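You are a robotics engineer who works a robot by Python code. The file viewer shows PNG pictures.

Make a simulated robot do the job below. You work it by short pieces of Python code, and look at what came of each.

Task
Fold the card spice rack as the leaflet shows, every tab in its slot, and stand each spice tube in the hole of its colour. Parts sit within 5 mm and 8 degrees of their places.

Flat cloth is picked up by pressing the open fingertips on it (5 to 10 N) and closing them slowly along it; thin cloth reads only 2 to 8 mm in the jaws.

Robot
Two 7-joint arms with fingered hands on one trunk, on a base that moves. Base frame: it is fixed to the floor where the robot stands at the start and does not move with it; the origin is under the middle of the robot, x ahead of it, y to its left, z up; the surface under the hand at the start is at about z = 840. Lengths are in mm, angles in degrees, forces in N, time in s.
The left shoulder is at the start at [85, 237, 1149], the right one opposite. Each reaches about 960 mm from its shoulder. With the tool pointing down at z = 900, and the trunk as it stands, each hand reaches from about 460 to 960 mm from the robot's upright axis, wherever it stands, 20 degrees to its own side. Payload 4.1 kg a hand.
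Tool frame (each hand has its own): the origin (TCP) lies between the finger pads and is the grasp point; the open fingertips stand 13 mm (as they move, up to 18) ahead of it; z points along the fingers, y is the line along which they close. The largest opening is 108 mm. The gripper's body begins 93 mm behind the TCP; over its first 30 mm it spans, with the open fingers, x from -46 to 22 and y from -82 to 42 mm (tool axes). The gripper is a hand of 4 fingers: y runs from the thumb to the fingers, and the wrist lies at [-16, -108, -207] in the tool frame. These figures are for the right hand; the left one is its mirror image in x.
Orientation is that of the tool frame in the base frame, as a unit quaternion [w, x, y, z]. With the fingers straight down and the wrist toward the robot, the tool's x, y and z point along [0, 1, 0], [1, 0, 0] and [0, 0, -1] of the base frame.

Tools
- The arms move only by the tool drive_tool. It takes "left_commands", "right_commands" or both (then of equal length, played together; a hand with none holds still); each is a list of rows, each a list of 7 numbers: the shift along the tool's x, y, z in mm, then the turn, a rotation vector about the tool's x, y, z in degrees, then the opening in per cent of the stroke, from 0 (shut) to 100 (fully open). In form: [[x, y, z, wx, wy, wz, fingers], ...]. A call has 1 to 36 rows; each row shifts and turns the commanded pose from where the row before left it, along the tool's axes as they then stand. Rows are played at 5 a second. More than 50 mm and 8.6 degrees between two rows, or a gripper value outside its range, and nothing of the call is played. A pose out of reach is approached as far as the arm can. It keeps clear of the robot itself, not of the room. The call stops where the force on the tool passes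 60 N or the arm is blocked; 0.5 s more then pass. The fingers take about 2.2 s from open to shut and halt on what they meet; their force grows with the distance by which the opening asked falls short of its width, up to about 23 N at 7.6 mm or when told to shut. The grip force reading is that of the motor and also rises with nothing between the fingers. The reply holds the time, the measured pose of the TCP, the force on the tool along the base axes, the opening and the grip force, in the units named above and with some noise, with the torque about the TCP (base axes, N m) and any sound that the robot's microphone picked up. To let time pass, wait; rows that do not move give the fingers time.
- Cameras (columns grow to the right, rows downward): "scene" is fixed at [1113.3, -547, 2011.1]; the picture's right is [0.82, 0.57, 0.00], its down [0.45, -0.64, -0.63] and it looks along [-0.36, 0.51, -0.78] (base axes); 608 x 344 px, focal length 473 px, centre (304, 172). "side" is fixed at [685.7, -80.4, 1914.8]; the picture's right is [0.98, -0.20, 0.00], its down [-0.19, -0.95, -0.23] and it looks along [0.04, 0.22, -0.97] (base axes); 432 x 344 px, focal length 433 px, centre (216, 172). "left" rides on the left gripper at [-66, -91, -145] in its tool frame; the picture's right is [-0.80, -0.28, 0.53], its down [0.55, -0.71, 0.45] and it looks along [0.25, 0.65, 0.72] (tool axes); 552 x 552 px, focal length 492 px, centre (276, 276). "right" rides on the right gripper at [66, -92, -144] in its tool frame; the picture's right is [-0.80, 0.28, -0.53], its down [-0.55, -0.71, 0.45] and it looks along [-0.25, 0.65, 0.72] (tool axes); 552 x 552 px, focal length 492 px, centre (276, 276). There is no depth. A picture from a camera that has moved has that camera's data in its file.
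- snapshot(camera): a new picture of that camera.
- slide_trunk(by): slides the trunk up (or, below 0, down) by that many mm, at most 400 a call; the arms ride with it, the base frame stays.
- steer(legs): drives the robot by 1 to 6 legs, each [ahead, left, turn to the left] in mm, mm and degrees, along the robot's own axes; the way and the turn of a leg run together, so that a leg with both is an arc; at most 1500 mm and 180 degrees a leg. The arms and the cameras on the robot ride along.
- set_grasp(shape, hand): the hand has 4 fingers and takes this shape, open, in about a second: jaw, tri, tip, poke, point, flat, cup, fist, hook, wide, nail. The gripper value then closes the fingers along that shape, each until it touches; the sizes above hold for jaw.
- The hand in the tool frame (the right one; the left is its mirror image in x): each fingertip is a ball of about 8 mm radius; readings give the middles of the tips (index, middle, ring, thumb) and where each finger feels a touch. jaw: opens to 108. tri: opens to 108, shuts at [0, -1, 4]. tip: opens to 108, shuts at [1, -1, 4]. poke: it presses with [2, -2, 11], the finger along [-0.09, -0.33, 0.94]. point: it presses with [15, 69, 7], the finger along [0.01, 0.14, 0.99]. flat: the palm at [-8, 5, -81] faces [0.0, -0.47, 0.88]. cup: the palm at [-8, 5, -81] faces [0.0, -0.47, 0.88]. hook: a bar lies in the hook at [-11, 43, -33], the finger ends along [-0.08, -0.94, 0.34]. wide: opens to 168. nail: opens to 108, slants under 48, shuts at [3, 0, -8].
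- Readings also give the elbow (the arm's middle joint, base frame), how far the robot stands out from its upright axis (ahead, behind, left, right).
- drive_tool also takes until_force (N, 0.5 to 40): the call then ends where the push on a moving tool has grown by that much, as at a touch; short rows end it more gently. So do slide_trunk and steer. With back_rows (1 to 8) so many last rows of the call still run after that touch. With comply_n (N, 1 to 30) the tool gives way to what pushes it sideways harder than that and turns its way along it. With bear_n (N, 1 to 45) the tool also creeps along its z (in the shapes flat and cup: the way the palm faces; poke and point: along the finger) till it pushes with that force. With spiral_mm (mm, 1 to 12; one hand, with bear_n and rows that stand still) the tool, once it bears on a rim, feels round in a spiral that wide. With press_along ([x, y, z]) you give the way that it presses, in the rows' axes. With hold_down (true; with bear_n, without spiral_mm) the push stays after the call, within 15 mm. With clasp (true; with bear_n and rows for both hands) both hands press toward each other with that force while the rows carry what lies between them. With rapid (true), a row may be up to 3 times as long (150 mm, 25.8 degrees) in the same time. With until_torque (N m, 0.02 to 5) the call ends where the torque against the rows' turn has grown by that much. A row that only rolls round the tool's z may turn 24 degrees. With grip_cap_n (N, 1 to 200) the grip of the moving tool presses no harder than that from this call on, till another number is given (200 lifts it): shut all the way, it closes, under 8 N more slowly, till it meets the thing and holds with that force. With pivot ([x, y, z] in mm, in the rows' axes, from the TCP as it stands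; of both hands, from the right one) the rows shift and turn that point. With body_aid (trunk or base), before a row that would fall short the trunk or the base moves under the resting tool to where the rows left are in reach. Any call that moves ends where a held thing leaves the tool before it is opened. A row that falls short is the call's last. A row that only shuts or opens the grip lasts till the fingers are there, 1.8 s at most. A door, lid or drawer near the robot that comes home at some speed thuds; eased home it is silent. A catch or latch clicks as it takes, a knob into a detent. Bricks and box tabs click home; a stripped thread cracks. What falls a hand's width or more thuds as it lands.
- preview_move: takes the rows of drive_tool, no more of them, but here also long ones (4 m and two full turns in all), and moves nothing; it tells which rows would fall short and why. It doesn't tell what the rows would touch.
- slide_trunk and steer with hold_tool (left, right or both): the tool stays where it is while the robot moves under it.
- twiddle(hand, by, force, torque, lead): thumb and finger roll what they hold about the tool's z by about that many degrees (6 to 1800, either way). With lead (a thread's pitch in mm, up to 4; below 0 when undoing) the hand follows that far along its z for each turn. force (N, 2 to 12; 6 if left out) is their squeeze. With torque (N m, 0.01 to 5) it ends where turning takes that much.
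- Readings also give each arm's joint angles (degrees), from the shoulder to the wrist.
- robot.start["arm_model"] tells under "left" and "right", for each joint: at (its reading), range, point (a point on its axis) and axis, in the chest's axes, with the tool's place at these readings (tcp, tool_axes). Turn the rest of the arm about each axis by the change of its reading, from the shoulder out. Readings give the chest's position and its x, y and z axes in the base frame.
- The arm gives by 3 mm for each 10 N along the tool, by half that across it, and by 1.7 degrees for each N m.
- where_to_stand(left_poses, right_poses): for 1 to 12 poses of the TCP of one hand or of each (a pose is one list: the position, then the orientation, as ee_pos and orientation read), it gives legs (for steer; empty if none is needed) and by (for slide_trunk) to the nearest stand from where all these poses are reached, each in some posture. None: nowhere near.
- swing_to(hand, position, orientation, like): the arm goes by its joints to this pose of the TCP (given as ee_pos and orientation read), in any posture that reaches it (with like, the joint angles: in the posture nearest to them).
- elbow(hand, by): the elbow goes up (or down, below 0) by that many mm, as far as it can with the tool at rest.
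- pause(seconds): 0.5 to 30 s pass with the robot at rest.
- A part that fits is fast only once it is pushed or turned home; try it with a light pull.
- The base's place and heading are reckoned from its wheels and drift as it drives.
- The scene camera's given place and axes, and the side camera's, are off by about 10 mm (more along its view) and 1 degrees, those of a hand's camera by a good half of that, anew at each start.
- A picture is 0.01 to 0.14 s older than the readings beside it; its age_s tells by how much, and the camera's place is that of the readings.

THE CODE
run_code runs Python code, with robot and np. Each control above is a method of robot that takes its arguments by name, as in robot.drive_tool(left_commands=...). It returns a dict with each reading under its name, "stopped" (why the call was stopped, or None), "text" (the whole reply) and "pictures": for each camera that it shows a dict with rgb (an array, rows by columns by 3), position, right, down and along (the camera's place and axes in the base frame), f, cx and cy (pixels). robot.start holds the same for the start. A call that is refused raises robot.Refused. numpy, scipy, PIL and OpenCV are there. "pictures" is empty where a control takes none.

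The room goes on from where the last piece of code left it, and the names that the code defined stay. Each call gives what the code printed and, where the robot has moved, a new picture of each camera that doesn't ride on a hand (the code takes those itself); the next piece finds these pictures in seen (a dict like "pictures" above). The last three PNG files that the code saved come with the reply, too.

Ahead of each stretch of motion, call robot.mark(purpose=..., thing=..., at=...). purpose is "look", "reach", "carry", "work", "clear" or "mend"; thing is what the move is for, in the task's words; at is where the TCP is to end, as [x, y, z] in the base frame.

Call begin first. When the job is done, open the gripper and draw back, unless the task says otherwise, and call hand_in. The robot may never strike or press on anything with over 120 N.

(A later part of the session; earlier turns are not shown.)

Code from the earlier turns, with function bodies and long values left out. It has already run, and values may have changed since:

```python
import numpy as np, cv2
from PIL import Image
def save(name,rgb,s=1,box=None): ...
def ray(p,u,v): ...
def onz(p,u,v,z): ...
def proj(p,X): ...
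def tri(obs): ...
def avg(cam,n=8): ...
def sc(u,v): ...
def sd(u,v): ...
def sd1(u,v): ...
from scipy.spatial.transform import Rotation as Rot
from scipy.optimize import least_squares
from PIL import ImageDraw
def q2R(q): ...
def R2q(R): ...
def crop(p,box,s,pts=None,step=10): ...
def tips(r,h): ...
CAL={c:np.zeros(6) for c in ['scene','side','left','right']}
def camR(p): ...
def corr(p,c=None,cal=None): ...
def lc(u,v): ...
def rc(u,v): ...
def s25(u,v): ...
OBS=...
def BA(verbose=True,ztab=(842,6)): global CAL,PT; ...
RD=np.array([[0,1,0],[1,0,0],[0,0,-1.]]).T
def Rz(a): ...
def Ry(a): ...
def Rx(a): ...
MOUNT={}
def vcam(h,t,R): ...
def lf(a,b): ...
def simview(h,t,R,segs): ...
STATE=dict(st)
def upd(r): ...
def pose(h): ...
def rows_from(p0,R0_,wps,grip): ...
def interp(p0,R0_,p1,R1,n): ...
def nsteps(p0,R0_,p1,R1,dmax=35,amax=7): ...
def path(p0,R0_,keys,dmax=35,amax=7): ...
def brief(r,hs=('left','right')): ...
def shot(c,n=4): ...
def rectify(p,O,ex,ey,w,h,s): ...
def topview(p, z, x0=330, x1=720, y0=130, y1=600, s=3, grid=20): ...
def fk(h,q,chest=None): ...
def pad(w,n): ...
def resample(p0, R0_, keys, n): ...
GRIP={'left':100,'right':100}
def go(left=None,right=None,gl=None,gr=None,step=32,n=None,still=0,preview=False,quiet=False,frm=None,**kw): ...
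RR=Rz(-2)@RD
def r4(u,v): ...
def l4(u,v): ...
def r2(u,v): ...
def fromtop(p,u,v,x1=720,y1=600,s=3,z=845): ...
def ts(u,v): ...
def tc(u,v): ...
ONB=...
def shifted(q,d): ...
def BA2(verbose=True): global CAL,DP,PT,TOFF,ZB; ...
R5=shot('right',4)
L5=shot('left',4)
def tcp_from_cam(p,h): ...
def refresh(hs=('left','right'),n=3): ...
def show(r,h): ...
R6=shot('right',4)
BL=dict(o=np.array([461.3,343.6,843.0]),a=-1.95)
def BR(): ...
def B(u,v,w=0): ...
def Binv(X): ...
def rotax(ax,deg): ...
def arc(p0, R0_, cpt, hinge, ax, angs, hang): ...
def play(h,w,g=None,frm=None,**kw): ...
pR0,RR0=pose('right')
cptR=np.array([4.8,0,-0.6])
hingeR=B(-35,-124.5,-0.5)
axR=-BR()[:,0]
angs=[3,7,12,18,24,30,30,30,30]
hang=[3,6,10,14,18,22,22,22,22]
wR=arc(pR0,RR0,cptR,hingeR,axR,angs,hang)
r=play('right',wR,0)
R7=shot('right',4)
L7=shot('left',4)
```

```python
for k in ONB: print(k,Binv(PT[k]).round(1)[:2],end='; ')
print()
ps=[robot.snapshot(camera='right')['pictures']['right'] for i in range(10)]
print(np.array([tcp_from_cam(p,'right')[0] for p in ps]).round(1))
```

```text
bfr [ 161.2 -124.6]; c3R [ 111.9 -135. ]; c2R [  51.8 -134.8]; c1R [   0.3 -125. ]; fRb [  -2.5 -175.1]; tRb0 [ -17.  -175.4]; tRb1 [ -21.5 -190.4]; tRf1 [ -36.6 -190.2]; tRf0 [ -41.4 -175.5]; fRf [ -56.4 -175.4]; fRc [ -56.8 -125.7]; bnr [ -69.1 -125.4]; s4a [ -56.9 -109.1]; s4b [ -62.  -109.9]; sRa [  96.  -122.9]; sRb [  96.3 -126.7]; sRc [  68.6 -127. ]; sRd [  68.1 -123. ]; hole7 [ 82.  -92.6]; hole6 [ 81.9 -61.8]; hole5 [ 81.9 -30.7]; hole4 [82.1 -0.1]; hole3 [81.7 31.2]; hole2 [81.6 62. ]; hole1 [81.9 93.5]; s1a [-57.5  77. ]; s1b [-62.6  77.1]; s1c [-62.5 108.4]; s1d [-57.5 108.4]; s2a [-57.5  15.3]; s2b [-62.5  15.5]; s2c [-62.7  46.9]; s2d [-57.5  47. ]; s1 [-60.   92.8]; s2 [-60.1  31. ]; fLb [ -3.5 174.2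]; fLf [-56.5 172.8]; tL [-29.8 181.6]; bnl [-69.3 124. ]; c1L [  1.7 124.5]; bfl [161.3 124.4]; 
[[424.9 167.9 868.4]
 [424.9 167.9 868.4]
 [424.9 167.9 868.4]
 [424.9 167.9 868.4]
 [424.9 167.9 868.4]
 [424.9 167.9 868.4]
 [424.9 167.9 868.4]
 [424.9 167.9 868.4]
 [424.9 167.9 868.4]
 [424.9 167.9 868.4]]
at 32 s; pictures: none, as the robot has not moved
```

```python
import inspect
def r5(u,v): return (R5,150+u/4,200+v/4)
def r6(u,v): return (R6,150+u/4,200+v/4)
def l5(u,v): return (L5,u/2,v/2)
OBS['fRb']+=[r5(531,477)];OBS['tRb0']+=[r5(491,586)];OBS['tRb1']+=[r5(597,693)];OBS['tRf1']+=[r5(557,826)];OBS['tRf0']+=[r5(416,792)];OBS['fRf']+=[r5(360,943)];OBS['c1R']+=[r5(140,198)]
OBS['s2a']+=[l5(844,627)];OBS['s2b']+=[l5(869,645)];OBS['s2c']+=[l5(735,794)];OBS['s2d']+=[l5(712,774)];OBS['hole5']+=[l5(563,204)];OBS['hole6']+=[l5(641,111)];OBS['hole4']+=[l5(484,296)];OBS['cap']+=[l5(263,27)]
_ls=least_squares
def least_squares(f,x0,**k):
    if len(x0)>100: return _ls(lambda x: np.append(f(x),(x[24]-842.2)/0.4),x0,**k)
    return _ls(f,x0,**k)
BA2(False); least_squares=_ls
print({c:v.round(2) for c,v in CAL.items()},ZB)
hs_=np.array([PT['hole%d'%i] for i in range(1,8)]); a_=np.degrees(np.arctan(-np.polyfit(hs_[:,1],hs_[:,0],1)[0])); 
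BL['a']=a_; BL['o']=hs_.mean(0)-Rz(a_)@[82,0,0]; BL['o'][2]=841.1; print(BL)
for k in ONB: print(k,Binv(PT[k]).round(1)[:2],end='; ')
print({k:PT[k].round(1) for k in('white','black','red','leaf_top')})
TH=2.0
def frames(s):
    # s: x,y,yaw,aR,aL,a1,a2,a3,(z,roll,pitch); panel frames use the flat blank's coordinates
    R=Rz(s['yaw'])@Rx(s.get('roll',0))@Ry(s.get('pitch',0)); t=np.array([s['x'],s['y'],s.get('z',841.1)])
    def child(F,pt,ax,a):
        Q=rotax(ax,a); pt=np.array(pt,float); return (F[0]@Q,F[1]+F[0]@(pt-Q@pt))
    F={'floor':(R,t)}
    F['R']=child(F['floor'],(0,-125,0),(-1,0,0),s['aR']);F['L']=child(F['floor'],(0,125,0),(1,0,0),s['aL'])
    F['back']=child(F['floor'],(0,0,0),(0,-1,0),s['a1']);F['top']=child(F['back'],(52,0,0),(0,-1,0),s['a2']);F['front']=child(F['top'],(112,0,0),(0,-1,0),s['a3'])
    return F
def MP(s,panel,u,v,w=1.0):
    R,t=frames(s)[panel]; return R@np.array([u,v,w],float)+t
def rect(u0,u1,v0,v1): return [(u0,v0),(u1,v0),(u1,v1),(u0,v1)]
LTAB=8.5
def outlines():
    O=[('floor',rect(-69.2,0,-125,125))]+[('floor',rect(-62.5,-57.5,c-15.7,c+15.7)) for c in(-93,-31,31,93)]
    O+=[('back',[(0,-125),(52,-135),(52,135),(0,125)]),('top',rect(52,112,-135,135)),('top',rect(68.2,96,-127,-123)),('top',rect(68.2,96,123,127))]
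    O+=[('top',[(82+11.5*np.cos(a),31*k+11.5*np.sin(a)) for a in np.linspace(0,2*np.pi,12,endpoint=False)]) for k in range(-3,4)]
    fr=[(112,-135),(161.2,-124.6)]
    for c in(-93,-31,31,93): fr+=[(161.2,c-14),(164.2,c-13),(164.2,c+13),(161.2,c+14)]
    O+=[('front',fr+[(161.2,124.6),(112,135)])]
    O+=[('R',[(-2.6,-125),(-2.6,-175.3),(-17.2,-175.3),(-21.6,-190.2),(-36.7,-190.2),(-41.4,-175.3),(-56.5,-175.3),(-56.5,-125)])]
    O+=[('L',[(-2.6,125),(-2.6,175.3),(-17.2,175.3),(-21.6,175.3+LTAB),(-36.7,175.3+LTAB),(-41.4,175.3),(-56.5,175.3),(-56.5,125)])]
    return O
def overlay(p,s,box=None,sc_=2,w=1.0,pts=None,only=None,step=50):
    p=corr(p); box=box or (0,0,p['rgb'].shape[1],p['rgb'].shape[0]); im=crop(p,box,sc_,pts,step); d=ImageDraw.Draw(im); F=frames(s)
    for pan,poly in outlines():
        if only and pan not in only: continue
        R,t=F[pan]; ww=w[pan] if isinstance(w,dict) else w
        X=np.array([[u,v,ww] for u,v in poly])@R.T+t
        for a,b in zip(X,np.roll(X,-1,0)):
            if min((a-p['position'])@p['along'],(b-p['position'])@p['along'])<10: continue
            A,Bb=[(proj(p,x)-box[:2])*sc_ for x in(a,b)]; d.line([*A,*Bb],fill=(0,0,255),width=1)
    return im
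def fitstate(s,obs,free,prior=None,verbose=True):
    # obs: (picture,u,v,panel,(pu,pv,pw))
    cs={id(o[0]):corr(o[0]) for o in obs}
    def res(x):
        q=dict(s); q.update(zip(free,x)); F=frames(q)
        r=[(proj(cs[id(p)],F[pan][0]@np.array(m,float)+F[pan][1])-[u,v])*(2 if p['cam'] in('side','scene') else 1) for p,u,v,pan,m in obs]
        return np.concatenate(r+[[(q[k]-m)/sd_ for k,(m,sd_) in (prior or {}).items()]])
    sol=least_squares(res,[s.get(k,0) for k in free],loss='soft_l1'); q=dict(s); q.update(zip(free,map(float,sol.x)))
    if verbose: print({k:round(v,1) for k,v in q.items()}); print(res(sol.x)[:2*len(obs)].reshape(-1,2).round(1).tolist())
    return q
MS=dict(x=BL['o'][0],y=BL['o'][1],yaw=BL['a'],z=841.1,roll=0,pitch=0,aR=25,aL=0,a1=0,a2=0,a3=0)
def ob(p,u,v,pan,m,k=2): return (p,u/k,v/k,pan,m)
o=[ob(R7,597,135,'front',(161.2,-124.6,1)),ob(R7,441,159,'top',(82,-93,1)),ob(R7,357,42,'top',(82,-62,1)),ob(R7,215,783,'floor',(-69.2,-125,1)),ob(R7,181,653,'floor',(-57.5,-108.7,1)),ob(R7,165,683,'floor',(-62.5,-108.7,1)),ob(R7,13,509,'floor',(-57.5,-77.3,1)),ob(R7,390,484,'floor',(0,-125,1)),
   ob(R7,598,613,'R',(-2.6,-175.3,1)),ob(R7,520,853,'R',(-56.5,-175.3,1)),ob(R7,637,726,'R',(-21.6,-190.2,1)),ob(R7,543,783,'R',(-41.4,-175.3,1))]
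s=fitstate(MS,o,['x','y','yaw','aR','z','roll'])
overlay(R7,s).save('a.png')
```

```text
{'scene': array([ 7.4 ,  2.95,  2.31, -0.33,  0.21, -0.95]), 'side': array([ 3.53, -3.09, -0.59, -0.62, -0.23, -0.14]), 'left': array([-0.65,  0.37,  5.63, -0.47, -0.22, -0.14]), 'right': array([-6.29, -1.48, -7.12,  0.14, -0.24,  0.17])} 842.2425324109001
{'o': array([461.80361623, 343.29447836, 841.1       ]), 'a': np.float64(-1.9447765591638468)}
bfr [ 161.4 -125. ]; c3R [ 111.9 -135.4]; c2R [  51.8 -135.1]; c1R [   0.2 -125.3]; fRb [  -2.5 -175.7]; tRb0 [ -17.  -175.8]; tRb1 [ -21.3 -190.8]; tRf1 [ -36.7 -190.7]; tRf0 [ -41.4 -175.8]; fRf [ -56.7 -175.7]; fRc [ -56.9 -125.9]; bnr [ -69.3 -125.6]; s4a [ -57.  -109.3]; s4b [ -62.1 -110.1]; sRa [  96.1 -123.2]; sRb [  96.4 -127.1]; sRc [  68.7 -127.4]; sRd [  68.2 -123.3]; hole7 [ 82.1 -92.9]; hole6 [ 81.9 -62.1]; hole5 [ 81.9 -31. ]; hole4 [82.2 -0.2]; hole3 [81.9 31. ]; hole2 [81.8 61.8]; hole1 [82.1 93.3]; s1a [-57.3  77. ]; s1b [-62.5  77.1]; s1c [-62.3 108.5]; s1d [-57.3 108.4]; s2a [-57.5  15.4]; s2b [-62.6  15.4]; s2c [-62.4  46.8]; s2d [-57.2  47. ]; s1 [-59.8  92.8]; s2 [-60.   30.9]; fLb [ -3.2 174.2]; fLf [-56.3 172.8]; tL [-29.7 181.5]; bnl [-69.2 123.9]; c1L [  1.8 124.4]; bfl [161.5 124.3]; {'white': array([735.5,  34.4, 950.2]), 'black': array([709.2, -83.2, 953.6]), 'red': array([766.1, -33.5, 953. ]), 'leaf_top': array([ 623.9,  122.6, 1101.6])}
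{'x': 461.7, 'y': 343.3, 'yaw': -2.2, 'z': 841.9, 'roll': 0.1, 'pitch': 0, 'aR': 26.9, 'aL': 0, 'a1': 0, 'a2': 0, 'a3': 0}
[[-1.0, 0.5], [0.3, 0.6], [0.4, -2.1], [1.3, -1.0], [-0.5, 1.2], [-1.3, -0.9], [-0.4, 1.4], [1.1, -0.2], [-0.0, 2.0], [-0.4, -0.2], [0.0, 0.3], [0.7, -2.9]]
at 32 s; pictures: a.png
```

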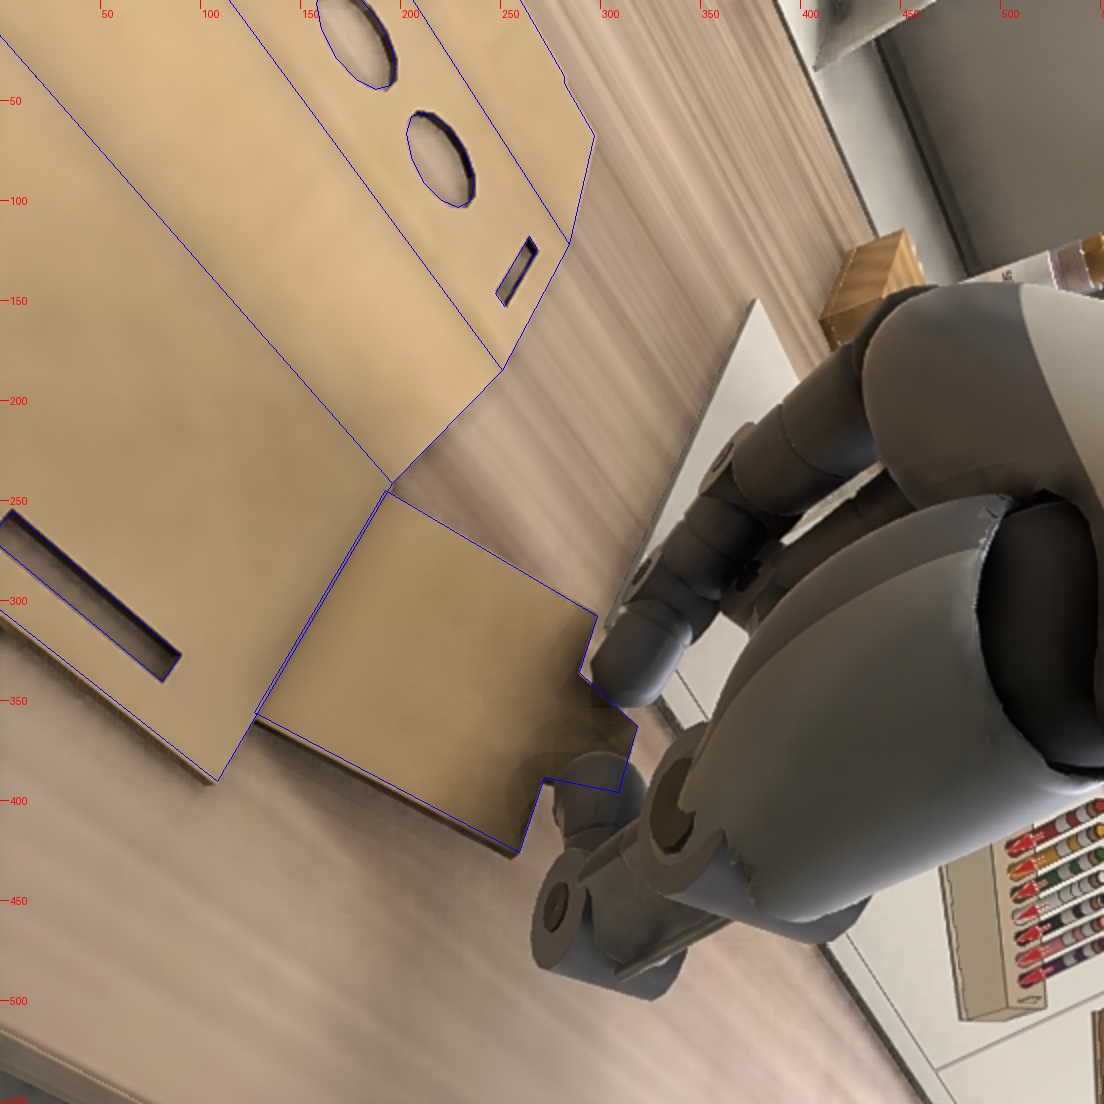

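```python
p,R=pose('right'); p=(p+np.array([424.9,167.9,868.4]))/2
hingeR=B(-35,-125,0); axR=-BR()[:,0]
w=arc(p,R,np.array([5.8,0,0.6]),hingeR,axR,[6,13,20,26,26,26,26,26],[2,4,6,8,8,8,8,8])
robot.mark(purpose='work',thing='right end flap of the card spice rack',at=w[-1][0].round().tolist())
r=play('right',w[:7],0,frm=(p,R))
R8=shot('right',2)
r=upd(robot.drive_tool(right_commands=[[0,0,0,0,0,0,30]]*3)); GRIP['right']=30; show(r,'right')
R9=shot('right',4)
s8=dict(s,aR=52); W=Image.new('RGB',(1656,828)); W.paste(overlay(R8,s8,(0,100,414,514)),(0,0)); W.paste(crop(corr(R9),(0,100,414,514),2,None,50),(828,0)); W.save('a.png')
```

```text
right stopped stopped in row 6 (right hand): the held thing left the tool; the commanded pose is now the measured one {'ee_pos': [424.5, 184.8, 886.2], 'orientation': [0.181, 0.696, 0.67, -0.184], 'ft_force': [-0.8, -0.6, 0.6], 'mean force': [-0.68, -0.69, -0.44], 'wrist_torque': [0.0, 0.0, 0.0], 'width': 0.2, 'grip_force': 3.5, 'fingertips': [[3.1, 8.3, -6.7], [-8.8, -5.2, -51.6], [-27.2, -7.6, -59.8], [1.8, -6.4, -9.2]]}
right stopped None {'ee_pos': [424.7, 184.7, 886.0], 'orientation': [0.181, 0.696, 0.67, -0.184], 'ft_force': [-0.1, 0.2, 0.1], 'mean force': [0.21, -0.17, -0.17], 'wrist_torque': [-0.01, 0.0, 0.01], 'width': 31.8, 'grip_force': 0.1, 'fingertips': [[1.1, 22.9, -6.9], [-8.8, -4.0, -51.0], [-27.2, -7.6, -59.8], [-0.1, -24.5, -9.4]]}
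at 35 s; pictures: scene, side, a.png
```

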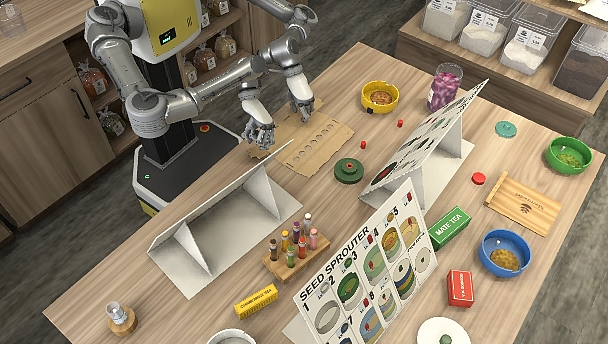

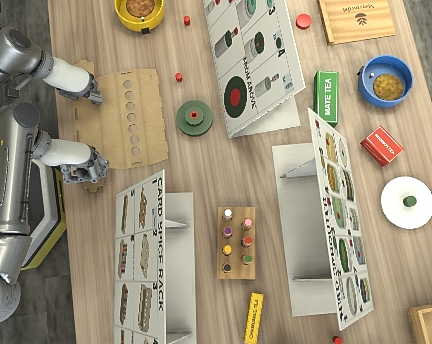

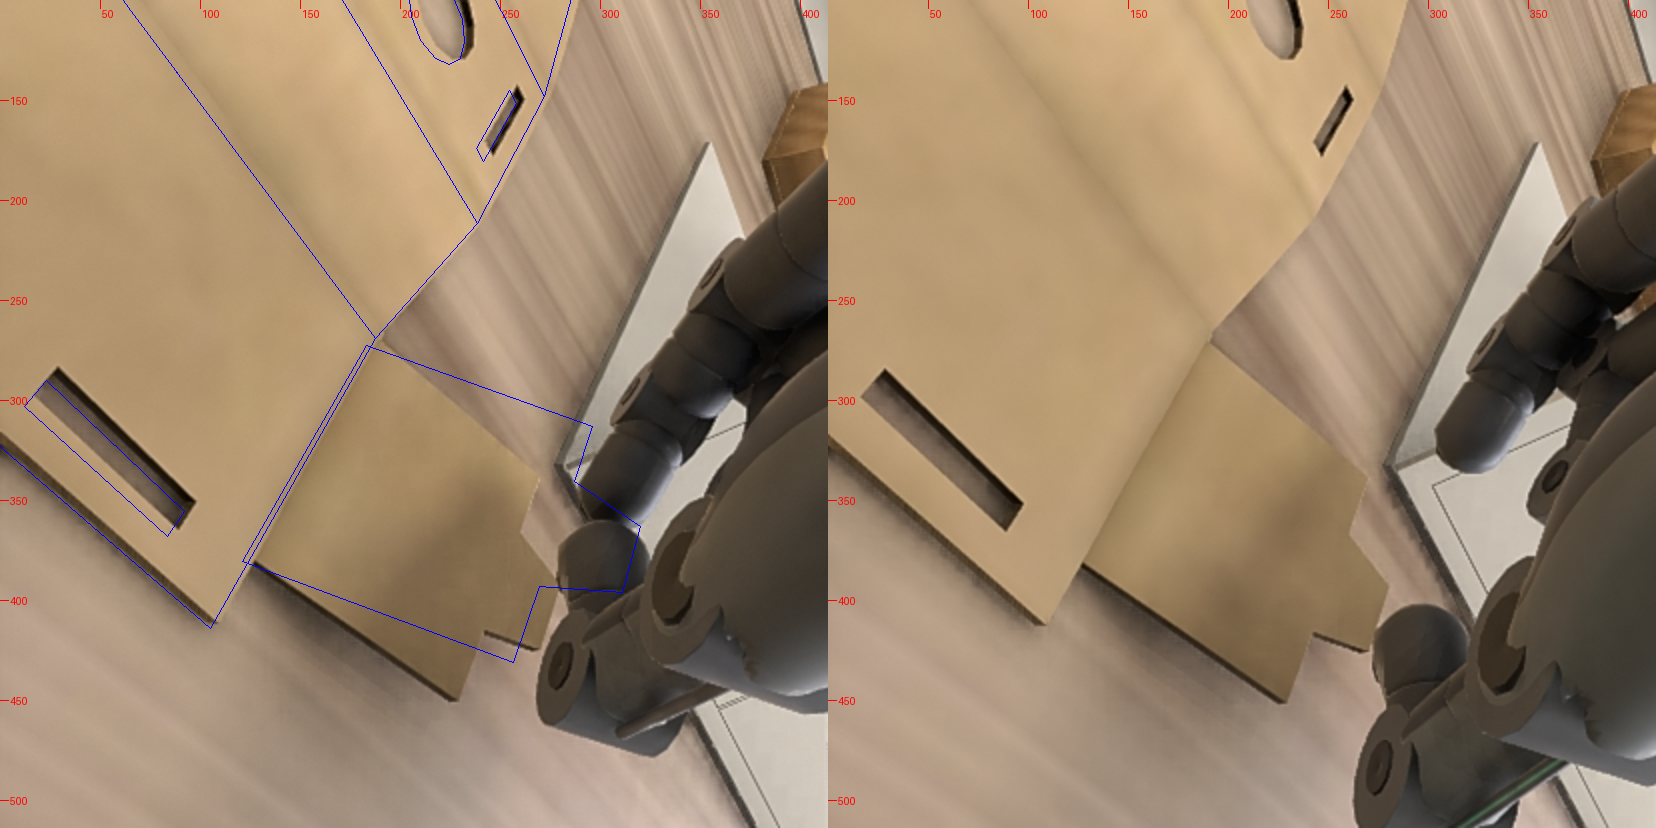

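```python
def obc(p,u,v,pan,m,box,k,du=0,dv=0): return (p,box[0]+(u-du)/k,box[1]+(v-dv)/k,pan,m)
bx=(0,100)
o=[obc(R9,*a,bx,2,828) for a in [(1046,623,'floor',(-69.2,-125,1)),(1024,503,'floor',(-57.5,-108.7,1)),(1006,531,'floor',(-62.5,-108.7,1)),(885,369,'floor',(-57.5,-77.3,1)),(861,396,'floor',(-62.5,-77.3,1)),(1213,336,'floor',(0,-125,1)),(1346,86,'top',(96,-123,1)),(1322,156,'top',(68.2,-127,1)),
  (1368,478,'R',(-2.6,-175.3,1)),(1287,700,'R',(-56.5,-175.3,1)),(1389,586,'R',(-21.6,-190.2,1)),(1314,632,'R',(-41.4,-175.3,1)),(1350,532,'R',(-17.2,-175.3,1)),(1369,650,'R',(-36.7,-190.2,1))]]
s=fitstate(s,o,['x','y','yaw','aR','z','roll'])
overlay(R9,s).save('a.png')
```

```text
{'x': 462.9, 'y': 343.9, 'yaw': -2.4, 'z': 844.6, 'roll': 0.2, 'pitch': 0, 'aR': 17.7, 'aL': 0, 'a1': 0, 'a2': 0, 'a3': 0}
[[0.7, -0.3], [-1.1, 0.6], [-0.3, -0.9], [-0.3, 0.6], [0.9, -0.2], [-0.2, -1.7], [0.2, -0.1], [-0.7, -0.1], [0.3, 1.4], [0.5, 0.4], [-0.0, 0.6], [-0.3, -0.3], [-0.3, 0.6], [0.2, -0.8]]
at 35 s; pictures: a.png
```

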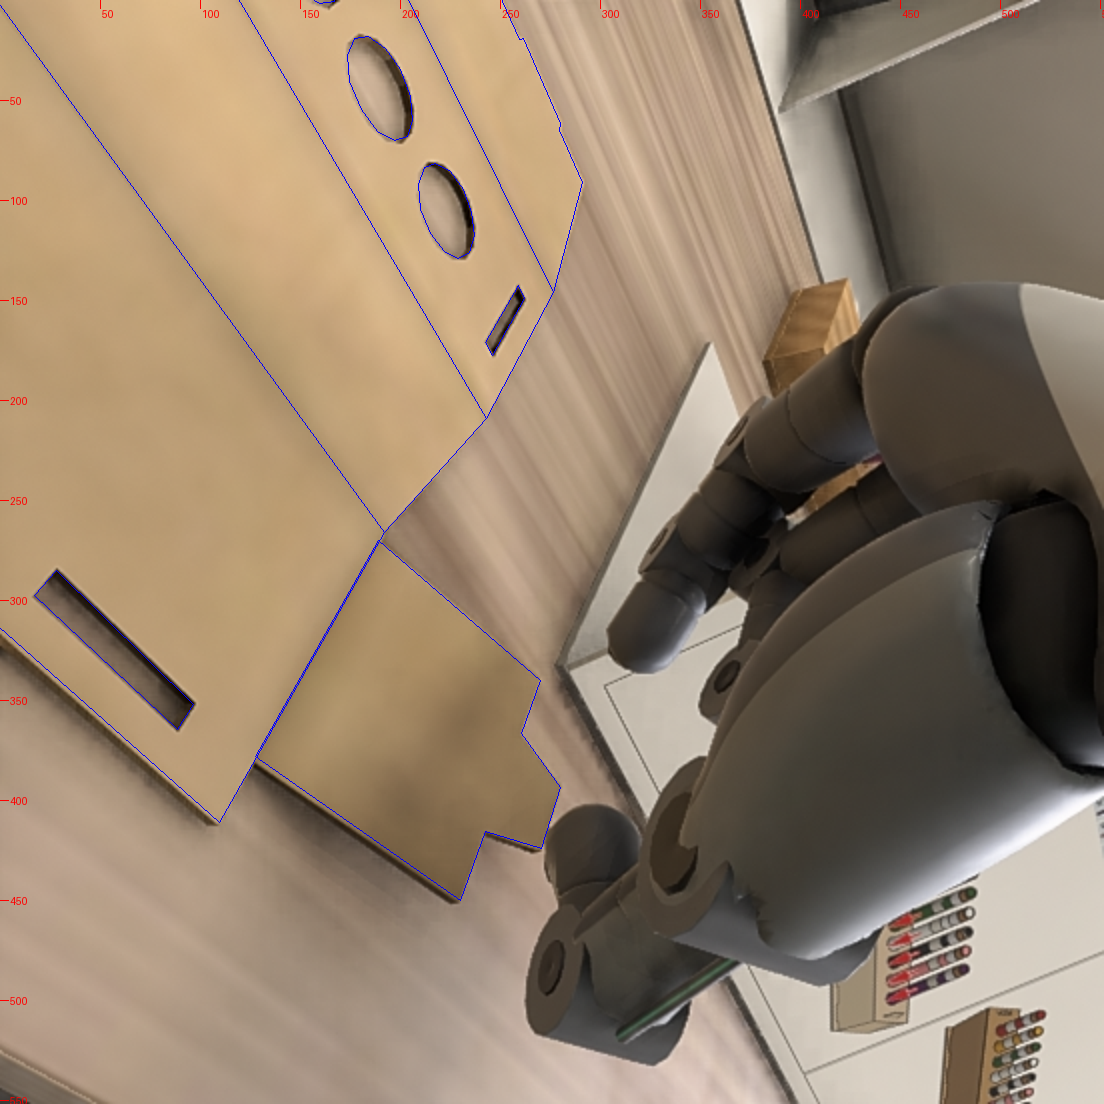

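```python
BL['a']=-2.1
RR=Rz(-2.1)@RD
def flap_pose(side,th,r,R,off=9,u=-29.5):
    sg=-1 if side=='R' else 1
    t=np.radians(th); d=r*np.cos(t)+off*np.sin(t); h=r*np.sin(t)-off*np.cos(t)
    c=B(u,sg*(125+d),h); cp=np.array([1.3*(1 if side=='R' else -1),0,-8.7])
    return (c-R@cp,R)
def ball_pose(side,d,h,R,u=-29.5):
    sg=-1 if side=='R' else 1
    return (B(u,sg*(125+d),h)-R@np.array([1.3*(1 if side=='R' else -1),0,-8.7]),R)
p,R=pose('right')
w=interp(p,R,*ball_pose('R',62,46,rotax(axR,16)@RR),3); w+=interp(*w[-1],*ball_pose('R',75,22,RR),3); w+=[ball_pose('R',74,12,RR),ball_pose('R',68,10.5,RR)]
robot.mark(purpose='reach',thing='right end flap of the card spice rack',at=w[-1][0].round().tolist())
r=play('right',w+[w[-1]],15); last=w[-1]; print(last[0])
R10=shot('right',2); overlay(R10,dict(s,z=841.5),pts=tips(r,'right')[[0,3]]).save('a.png')
```

```text
right stopped None {'ee_pos': [424.3, 150.1, 843.8], 'orientation': [0.001, 0.718, 0.696, 0.001], 'ft_force': [0.7, 0.4, -0.8], 'wrist_torque': [0.02, 0.01, -0.02], 'width': 15.2, 'grip_force': 0.0, 'fingertips': [[2.1, 16.9, -7.1], [-8.8, -4.0, -51.0], [-27.2, -7.6, -59.8], [0.9, -16.3, -8.9]]}
[425.20355601 150.20596086 842.9       ]
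at 37 s; pictures: scene, side, a.png
```

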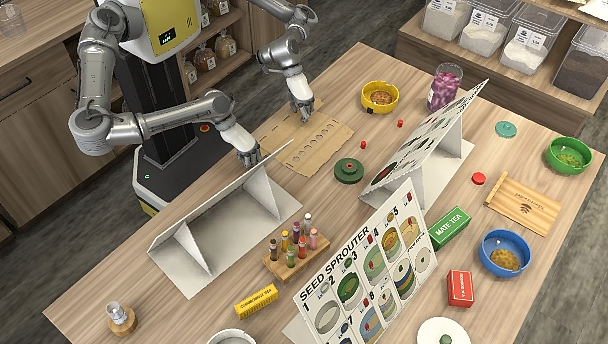

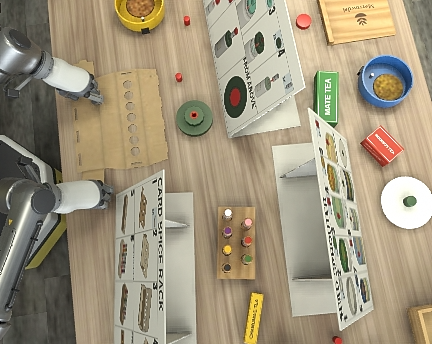

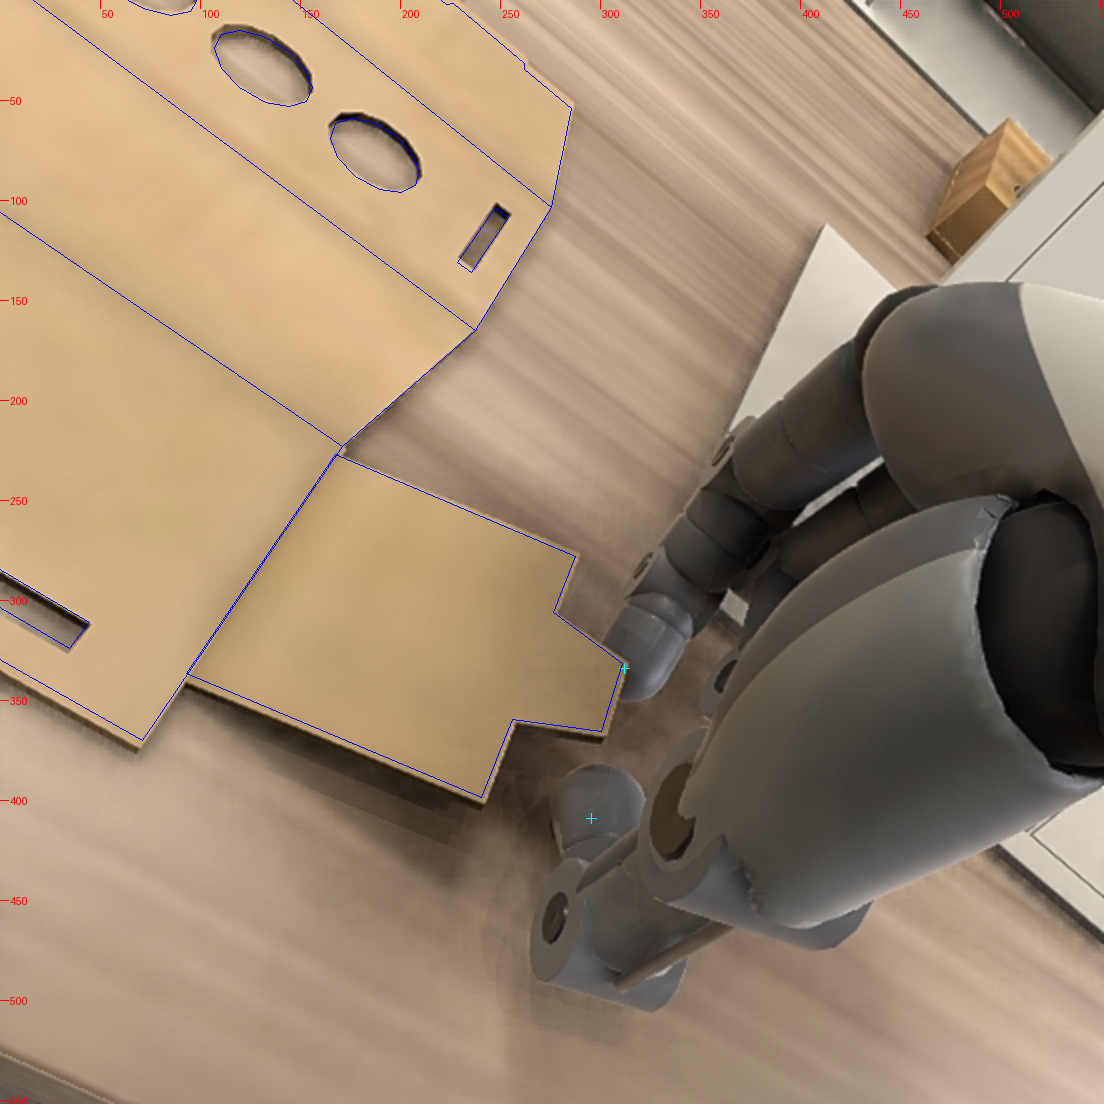

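```python
w=[ball_pose('R',60,11,RR)]+[flap_pose('R',th,r_,RR,off) for th,r_,off in [(20,57,8),(30,57,8),(42,56,8),(54,55,8),(66,51,9),(78,46,9),(88,43,9),(95,42,9),(100,42,9)]]
robot.mark(purpose='work',thing='right end flap of the card spice rack',at=w[-1][0].round().tolist())
r=play('right',pad(w,len(w)+4),15,frm=last); last=w[-1]; show(r,'left'); print(last[0])
R11=shot('right',3);L11=shot('left',3); overlay(R11,dict(s,z=841.5,aR=100),pts=tips(r,'right')[[0,3]]).save('a.png')
```

```text
right stopped None {'ee_pos': [427.1, 216.6, 874.0], 'orientation': [0.001, 0.718, 0.696, 0.001], 'ft_force': [0.3, -1.4, 0.7], 'mean force': [0.11, -1.0, 0.05], 'wrist_torque': [0.02, -0.03, 0.0], 'width': 17.9, 'grip_force': 0.1, 'fingertips': [[2.1, 15.5, -7.9], [-8.8, -4.0, -51.0], [-27.2, -7.6, -59.8], [0.9, -16.9, -8.5]], 'touch': [[9.1, 15.5, -6.9], None, None, None]}
left stopped None {'ee_pos': [433.1, 409.3, 843.6], 'orientation': [0.004, 0.829, 0.559, 0.004], 'ft_force': [0.9, 0.7, 7.4], 'mean force': [0.91, 0.63, 6.99], 'still pressing with': 6, 'wrist_torque': [-0.09, -0.15, 0.03], 'width': 33.6, 'grip_force': 0.1, 'fingertips': [[-1.3, 24.3, -7.7], [8.9, -4.5, -51.1], [26.9, -8.0, -59.6], [1.4, -25.6, -9.2]], 'touch': [[-3.8, 22.7, 1.7], None, None, None]}
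[427.63779588 216.59129977 875.32475923]
at 40 s; pictures: scene, side, a.png
```

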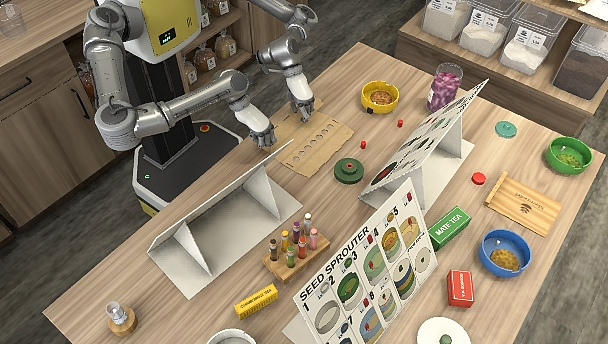

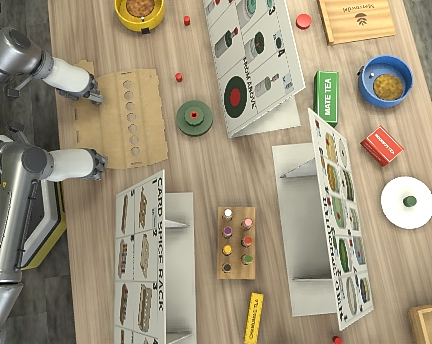

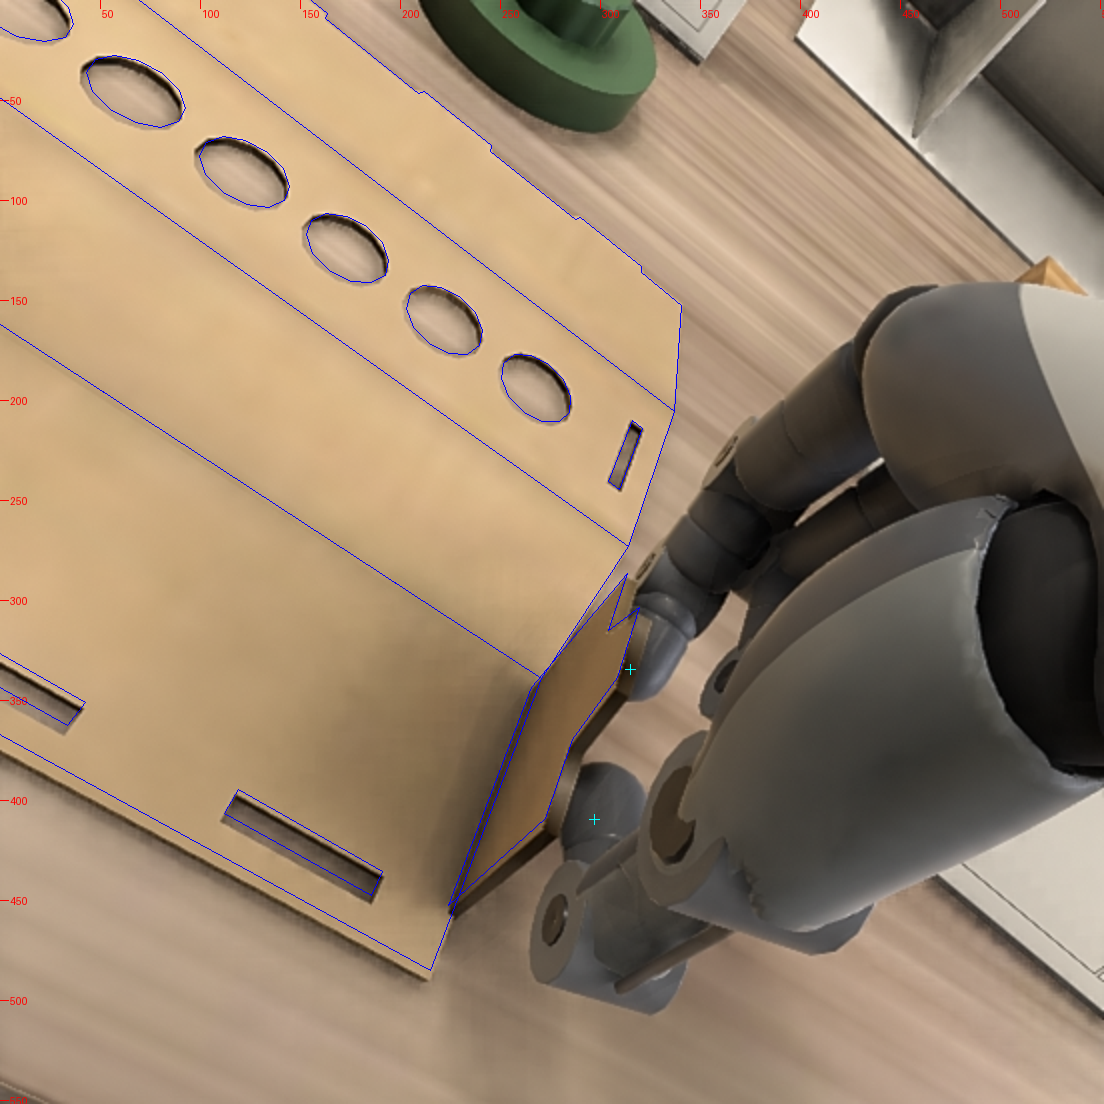

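```python
w=[flap_pose('R',th,42,RR,9) for th in (90,80,72)]
r=play('right',pad(w,len(w)+3),15,frm=last); last=w[-1]
R12=shot('right',4)
W=Image.new('RGB',(1600,1100)); W.paste(crop(corr(R11),(170,260,370,535),4,None,20),(0,0)); W.paste(crop(corr(R12),(130,240,330,515),4,None,20),(800,0)); W.save('a.png'); overlay(R12,dict(s,z=841.5,aR=85)).save('b.png')
```

```text
right stopped None {'ee_pos': [427.9, 196.1, 869.4], 'orientation': [0.002, 0.718, 0.696, 0.001], 'ft_force': [-0.4, -0.4, -0.2], 'mean force': [0.01, -0.07, 0.09], 'wrist_torque': [0.02, 0.0, -0.02], 'width': 17.1, 'grip_force': 0.0, 'fingertips': [[2.1, 16.5, -7.5], [-8.8, -4.0, -51.0], [-27.2, -7.6, -59.8], [0.9, -16.9, -8.5]], 'touch': [[8.5, 25.3, -15.4], None, None, None]}
at 42 s; pictures: scene, side, a.png, b.png
```

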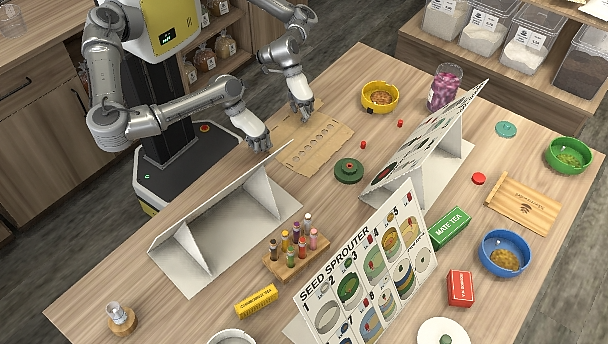

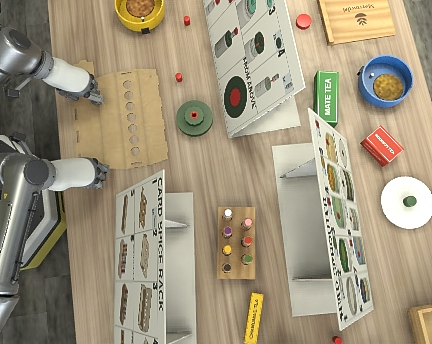

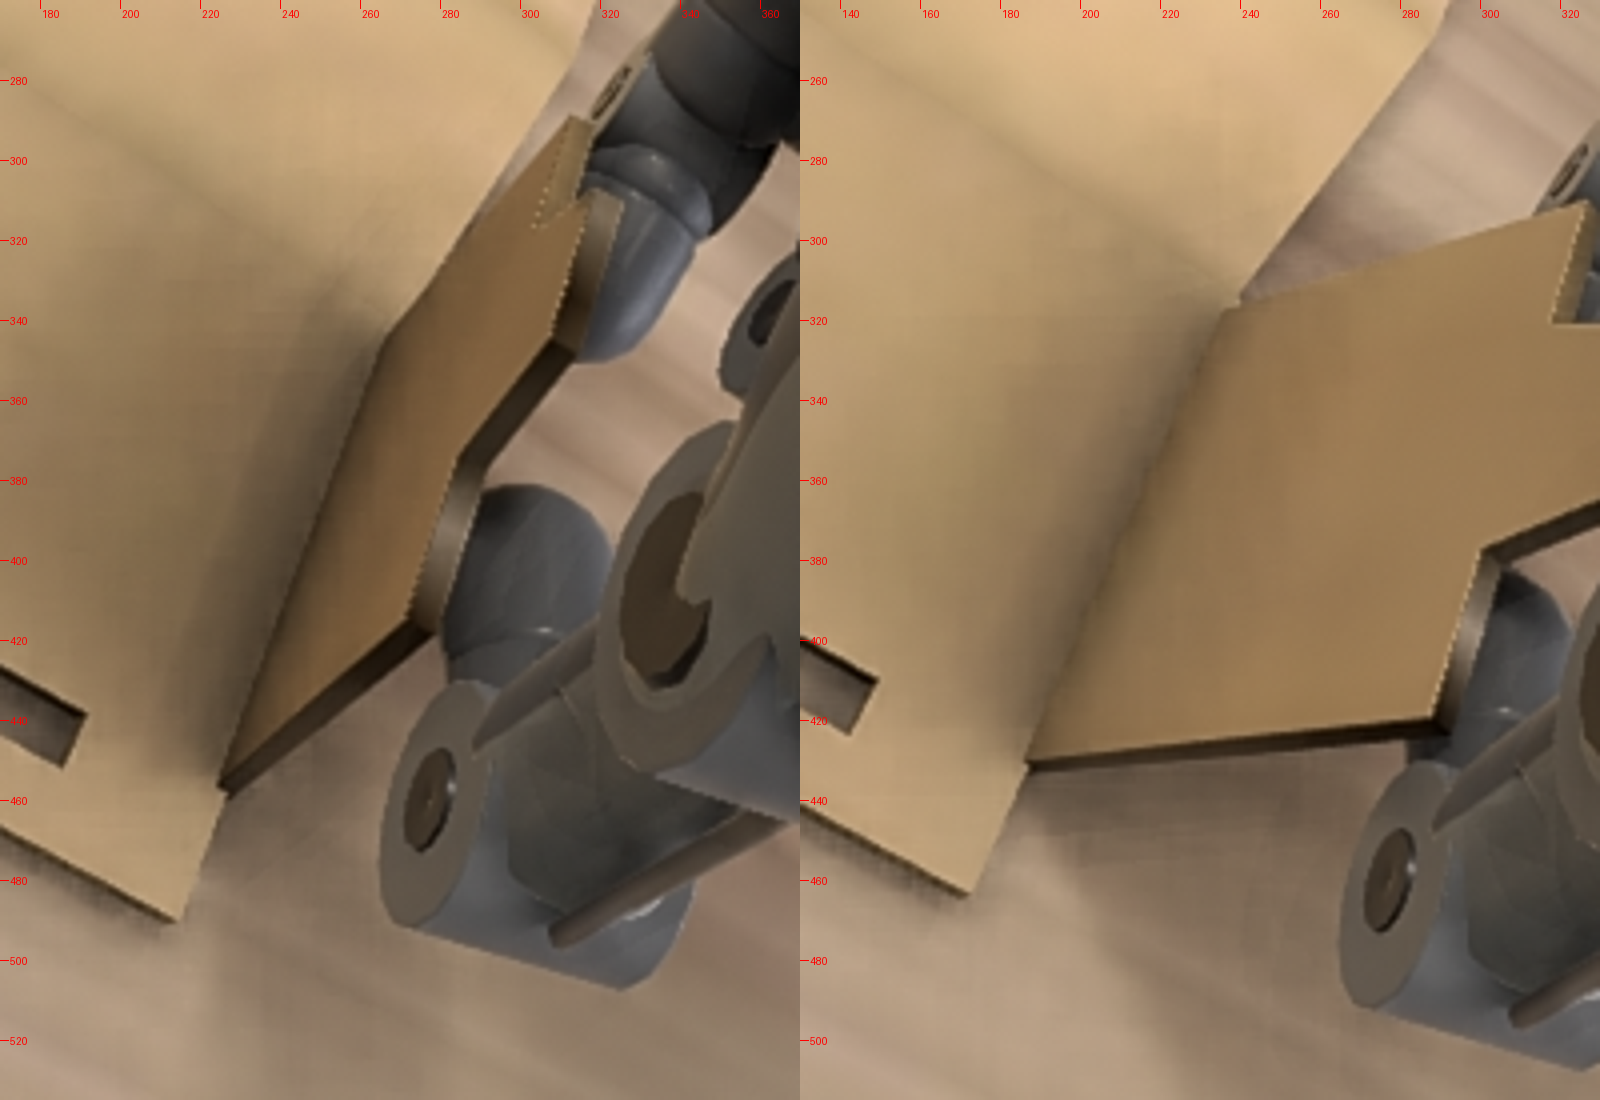

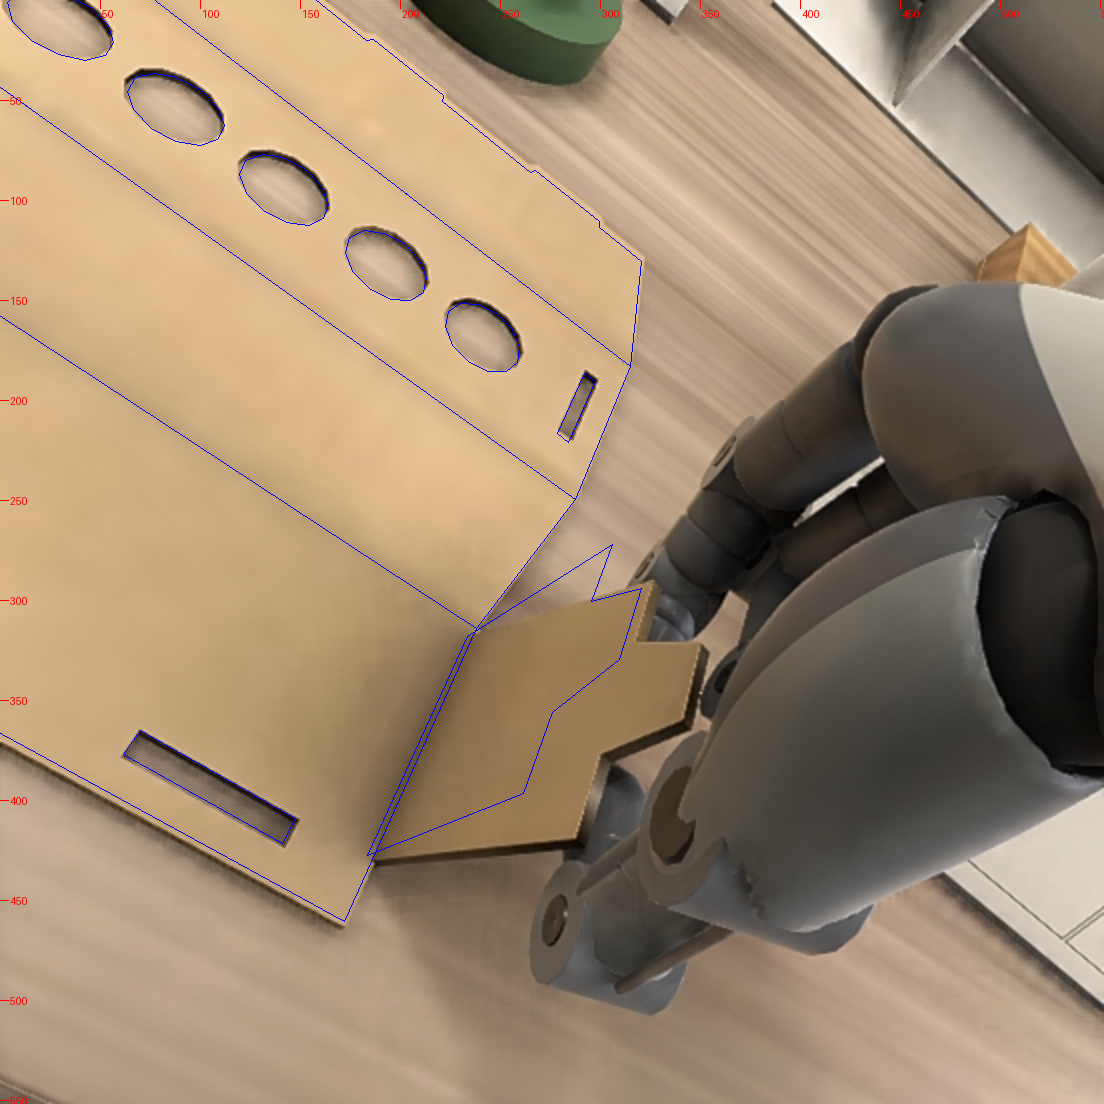

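```python
o11=[obc(R11,*a,(170,260),4) for a in [(177,918,'floor',(-69.2,-125,1)),(88,712,'floor',(-57.5,-108.7,1)),(64,768,'floor',(-62.5,-108.7,1)),(571,114,'R',(-2.6,-175.3,1)),(410,617,'R',(-56.5,-175.3,1)),(438,630,'R',(-56.5,-175.3,-1)),(624,203,'R',(-21.6,-190.2,-1)),(551,338,'R',(-36.7,-190.2,1)),(580,352,'R',(-36.7,-190.2,-1)),(457,458,'R',(-41.4,-175.3,1))]]+[ob(R11,535,387,'top',(82,-93,1)),ob(R11,345,247,'top',(82,-31,1)),ob(R11,132,90,'top',(82,31,1)),ob(R11,82,706,'floor',(-57.5,-46.7,1)),ob(R11,236,794,'floor',(-57.5,-77.3,1))]
s11=fitstate(dict(s,aR=100),o11,['x','y','yaw','aR','z','roll','pitch'])
o12=[obc(R12,*a,(130,240),4,800) for a in [(971,892,'floor',(-69.2,-125,1)),(878,678,'floor',(-57.5,-108.7,1)),(850,734,'floor',(-62.5,-108.7,1)),(1586,200,'R',(-2.6,-175.3,1)),(1430,715,'R',(-56.5,-175.3,1)),(1451,734,'R',(-56.5,-175.3,-1)),(1550,322,'R',(-17.2,-175.3,1)),(1481,550,'R',(-41.4,-175.3,1))]]+[ob(R12,483,334,'top',(82,-93,1)),ob(R12,283,187,'top',(82,-31,1)),ob(R12,174,106,'top',(82,0,1)),ob(R12,139,730,'floor',(-57.5,-77.3,1)),ob(R12,699,643,'R',(-21.6,-190.2,1))]
s12=fitstate(dict(s,aR=73),o12,['x','y','yaw','aR','z','roll','pitch'])
w=[flap_pose('R',th,42,RR,9) for th in (86,100,110,115,115,115)]
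robot.mark(purpose='work',thing='right end flap of the card spice rack',at=w[-1][0].round().tolist())
r=play('right',pad(w,len(w)+1),15,frm=last); last=w[-1]
R13=shot('right',3)
w=[flap_pose('R',th,42,RR,9) for th in (103,90,78,74)]
r=play('right',pad(w,len(w)+3),15,frm=last); last=w[-1]
R14=shot('right',4)
W=Image.new('RGB',(1600,1100)); W.paste(crop(corr(R13),(170,260,370,535),4,None,20),(0,0)); W.paste(crop(corr(R14),(130,240,330,515),4,None,20),(800,0)); W.save('a.png'); overlay(R14,dict(s12,aR=85)).save('b.png')
```

```text
{'x': 461.3, 'y': 343.9, 'yaw': -2.0, 'z': 841.8, 'roll': 0.3, 'pitch': -0.5, 'aR': 99.7, 'aL': 0, 'a1': 0, 'a2': 0, 'a3': 0}
[[0.4, -1.4], [-1.5, 0.7], [-0.8, -1.0], [1.1, 1.2], [0.1, 0.3], [-1.3, -0.2], [-0.8, 0.2], [1.3, -0.5], [-0.5, -1.2], [1.7, -0.3], [0.3, 0.2], [0.3, 0.1], [-0.1, -0.5], [0.1, 2.2], [0.0, 1.2]]
{'x': 461.8, 'y': 343.9, 'yaw': -2.1, 'z': 841.9, 'roll': -0.1, 'pitch': -0.5, 'aR': 72.1, 'aL': 0, 'a1': 0, 'a2': 0, 'a3': 0}
[[0.3, -0.6], [-1.1, 1.4], [-0.6, -0.1], [0.2, 1.1], [0.3, -0.5], [-1.2, -1.8], [0.2, 0.1], [0.1, -0.4], [0.3, -0.1], [0.1, -0.3], [-0.1, -0.0], [0.4, 2.2], [0.5, 0.2]]
right stopped None {'ee_pos': [428.3, 227.8, 873.9], 'orientation': [0.002, 0.718, 0.696, 0.001], 'ft_force': [0.2, -2.1, 0.2], 'mean force': [0.09, -1.26, 0.23], 'wrist_torque': [0.02, 0.02, 0.0], 'width': 17.1, 'grip_force': 0.1, 'fingertips': [[2.1, 16.5, -7.5], [-8.8, -4.0, -51.0], [-27.2, -7.6, -59.8], [0.9, -16.9, -8.5]], 'touch': [[7.1, 13.7, -1.5], None, None, None]}
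right stopped None {'ee_pos': [426.3, 197.5, 871.2], 'orientation': [0.002, 0.718, 0.696, 0.001], 'ft_force': [0.2, 0.2, -0.5], 'mean force': [0.13, 0.06, 0.0], 'wrist_torque': [0.0, 0.0, -0.04], 'width': 17.2, 'grip_force': 0.1, 'fingertips': [[2.1, 16.5, -7.5], [-8.8, -4.0, -51.0], [-27.2, -7.6, -59.8], [0.9, -16.9, -8.5]]}
at 45 s; pictures: scene, side, a.png, b.png
```

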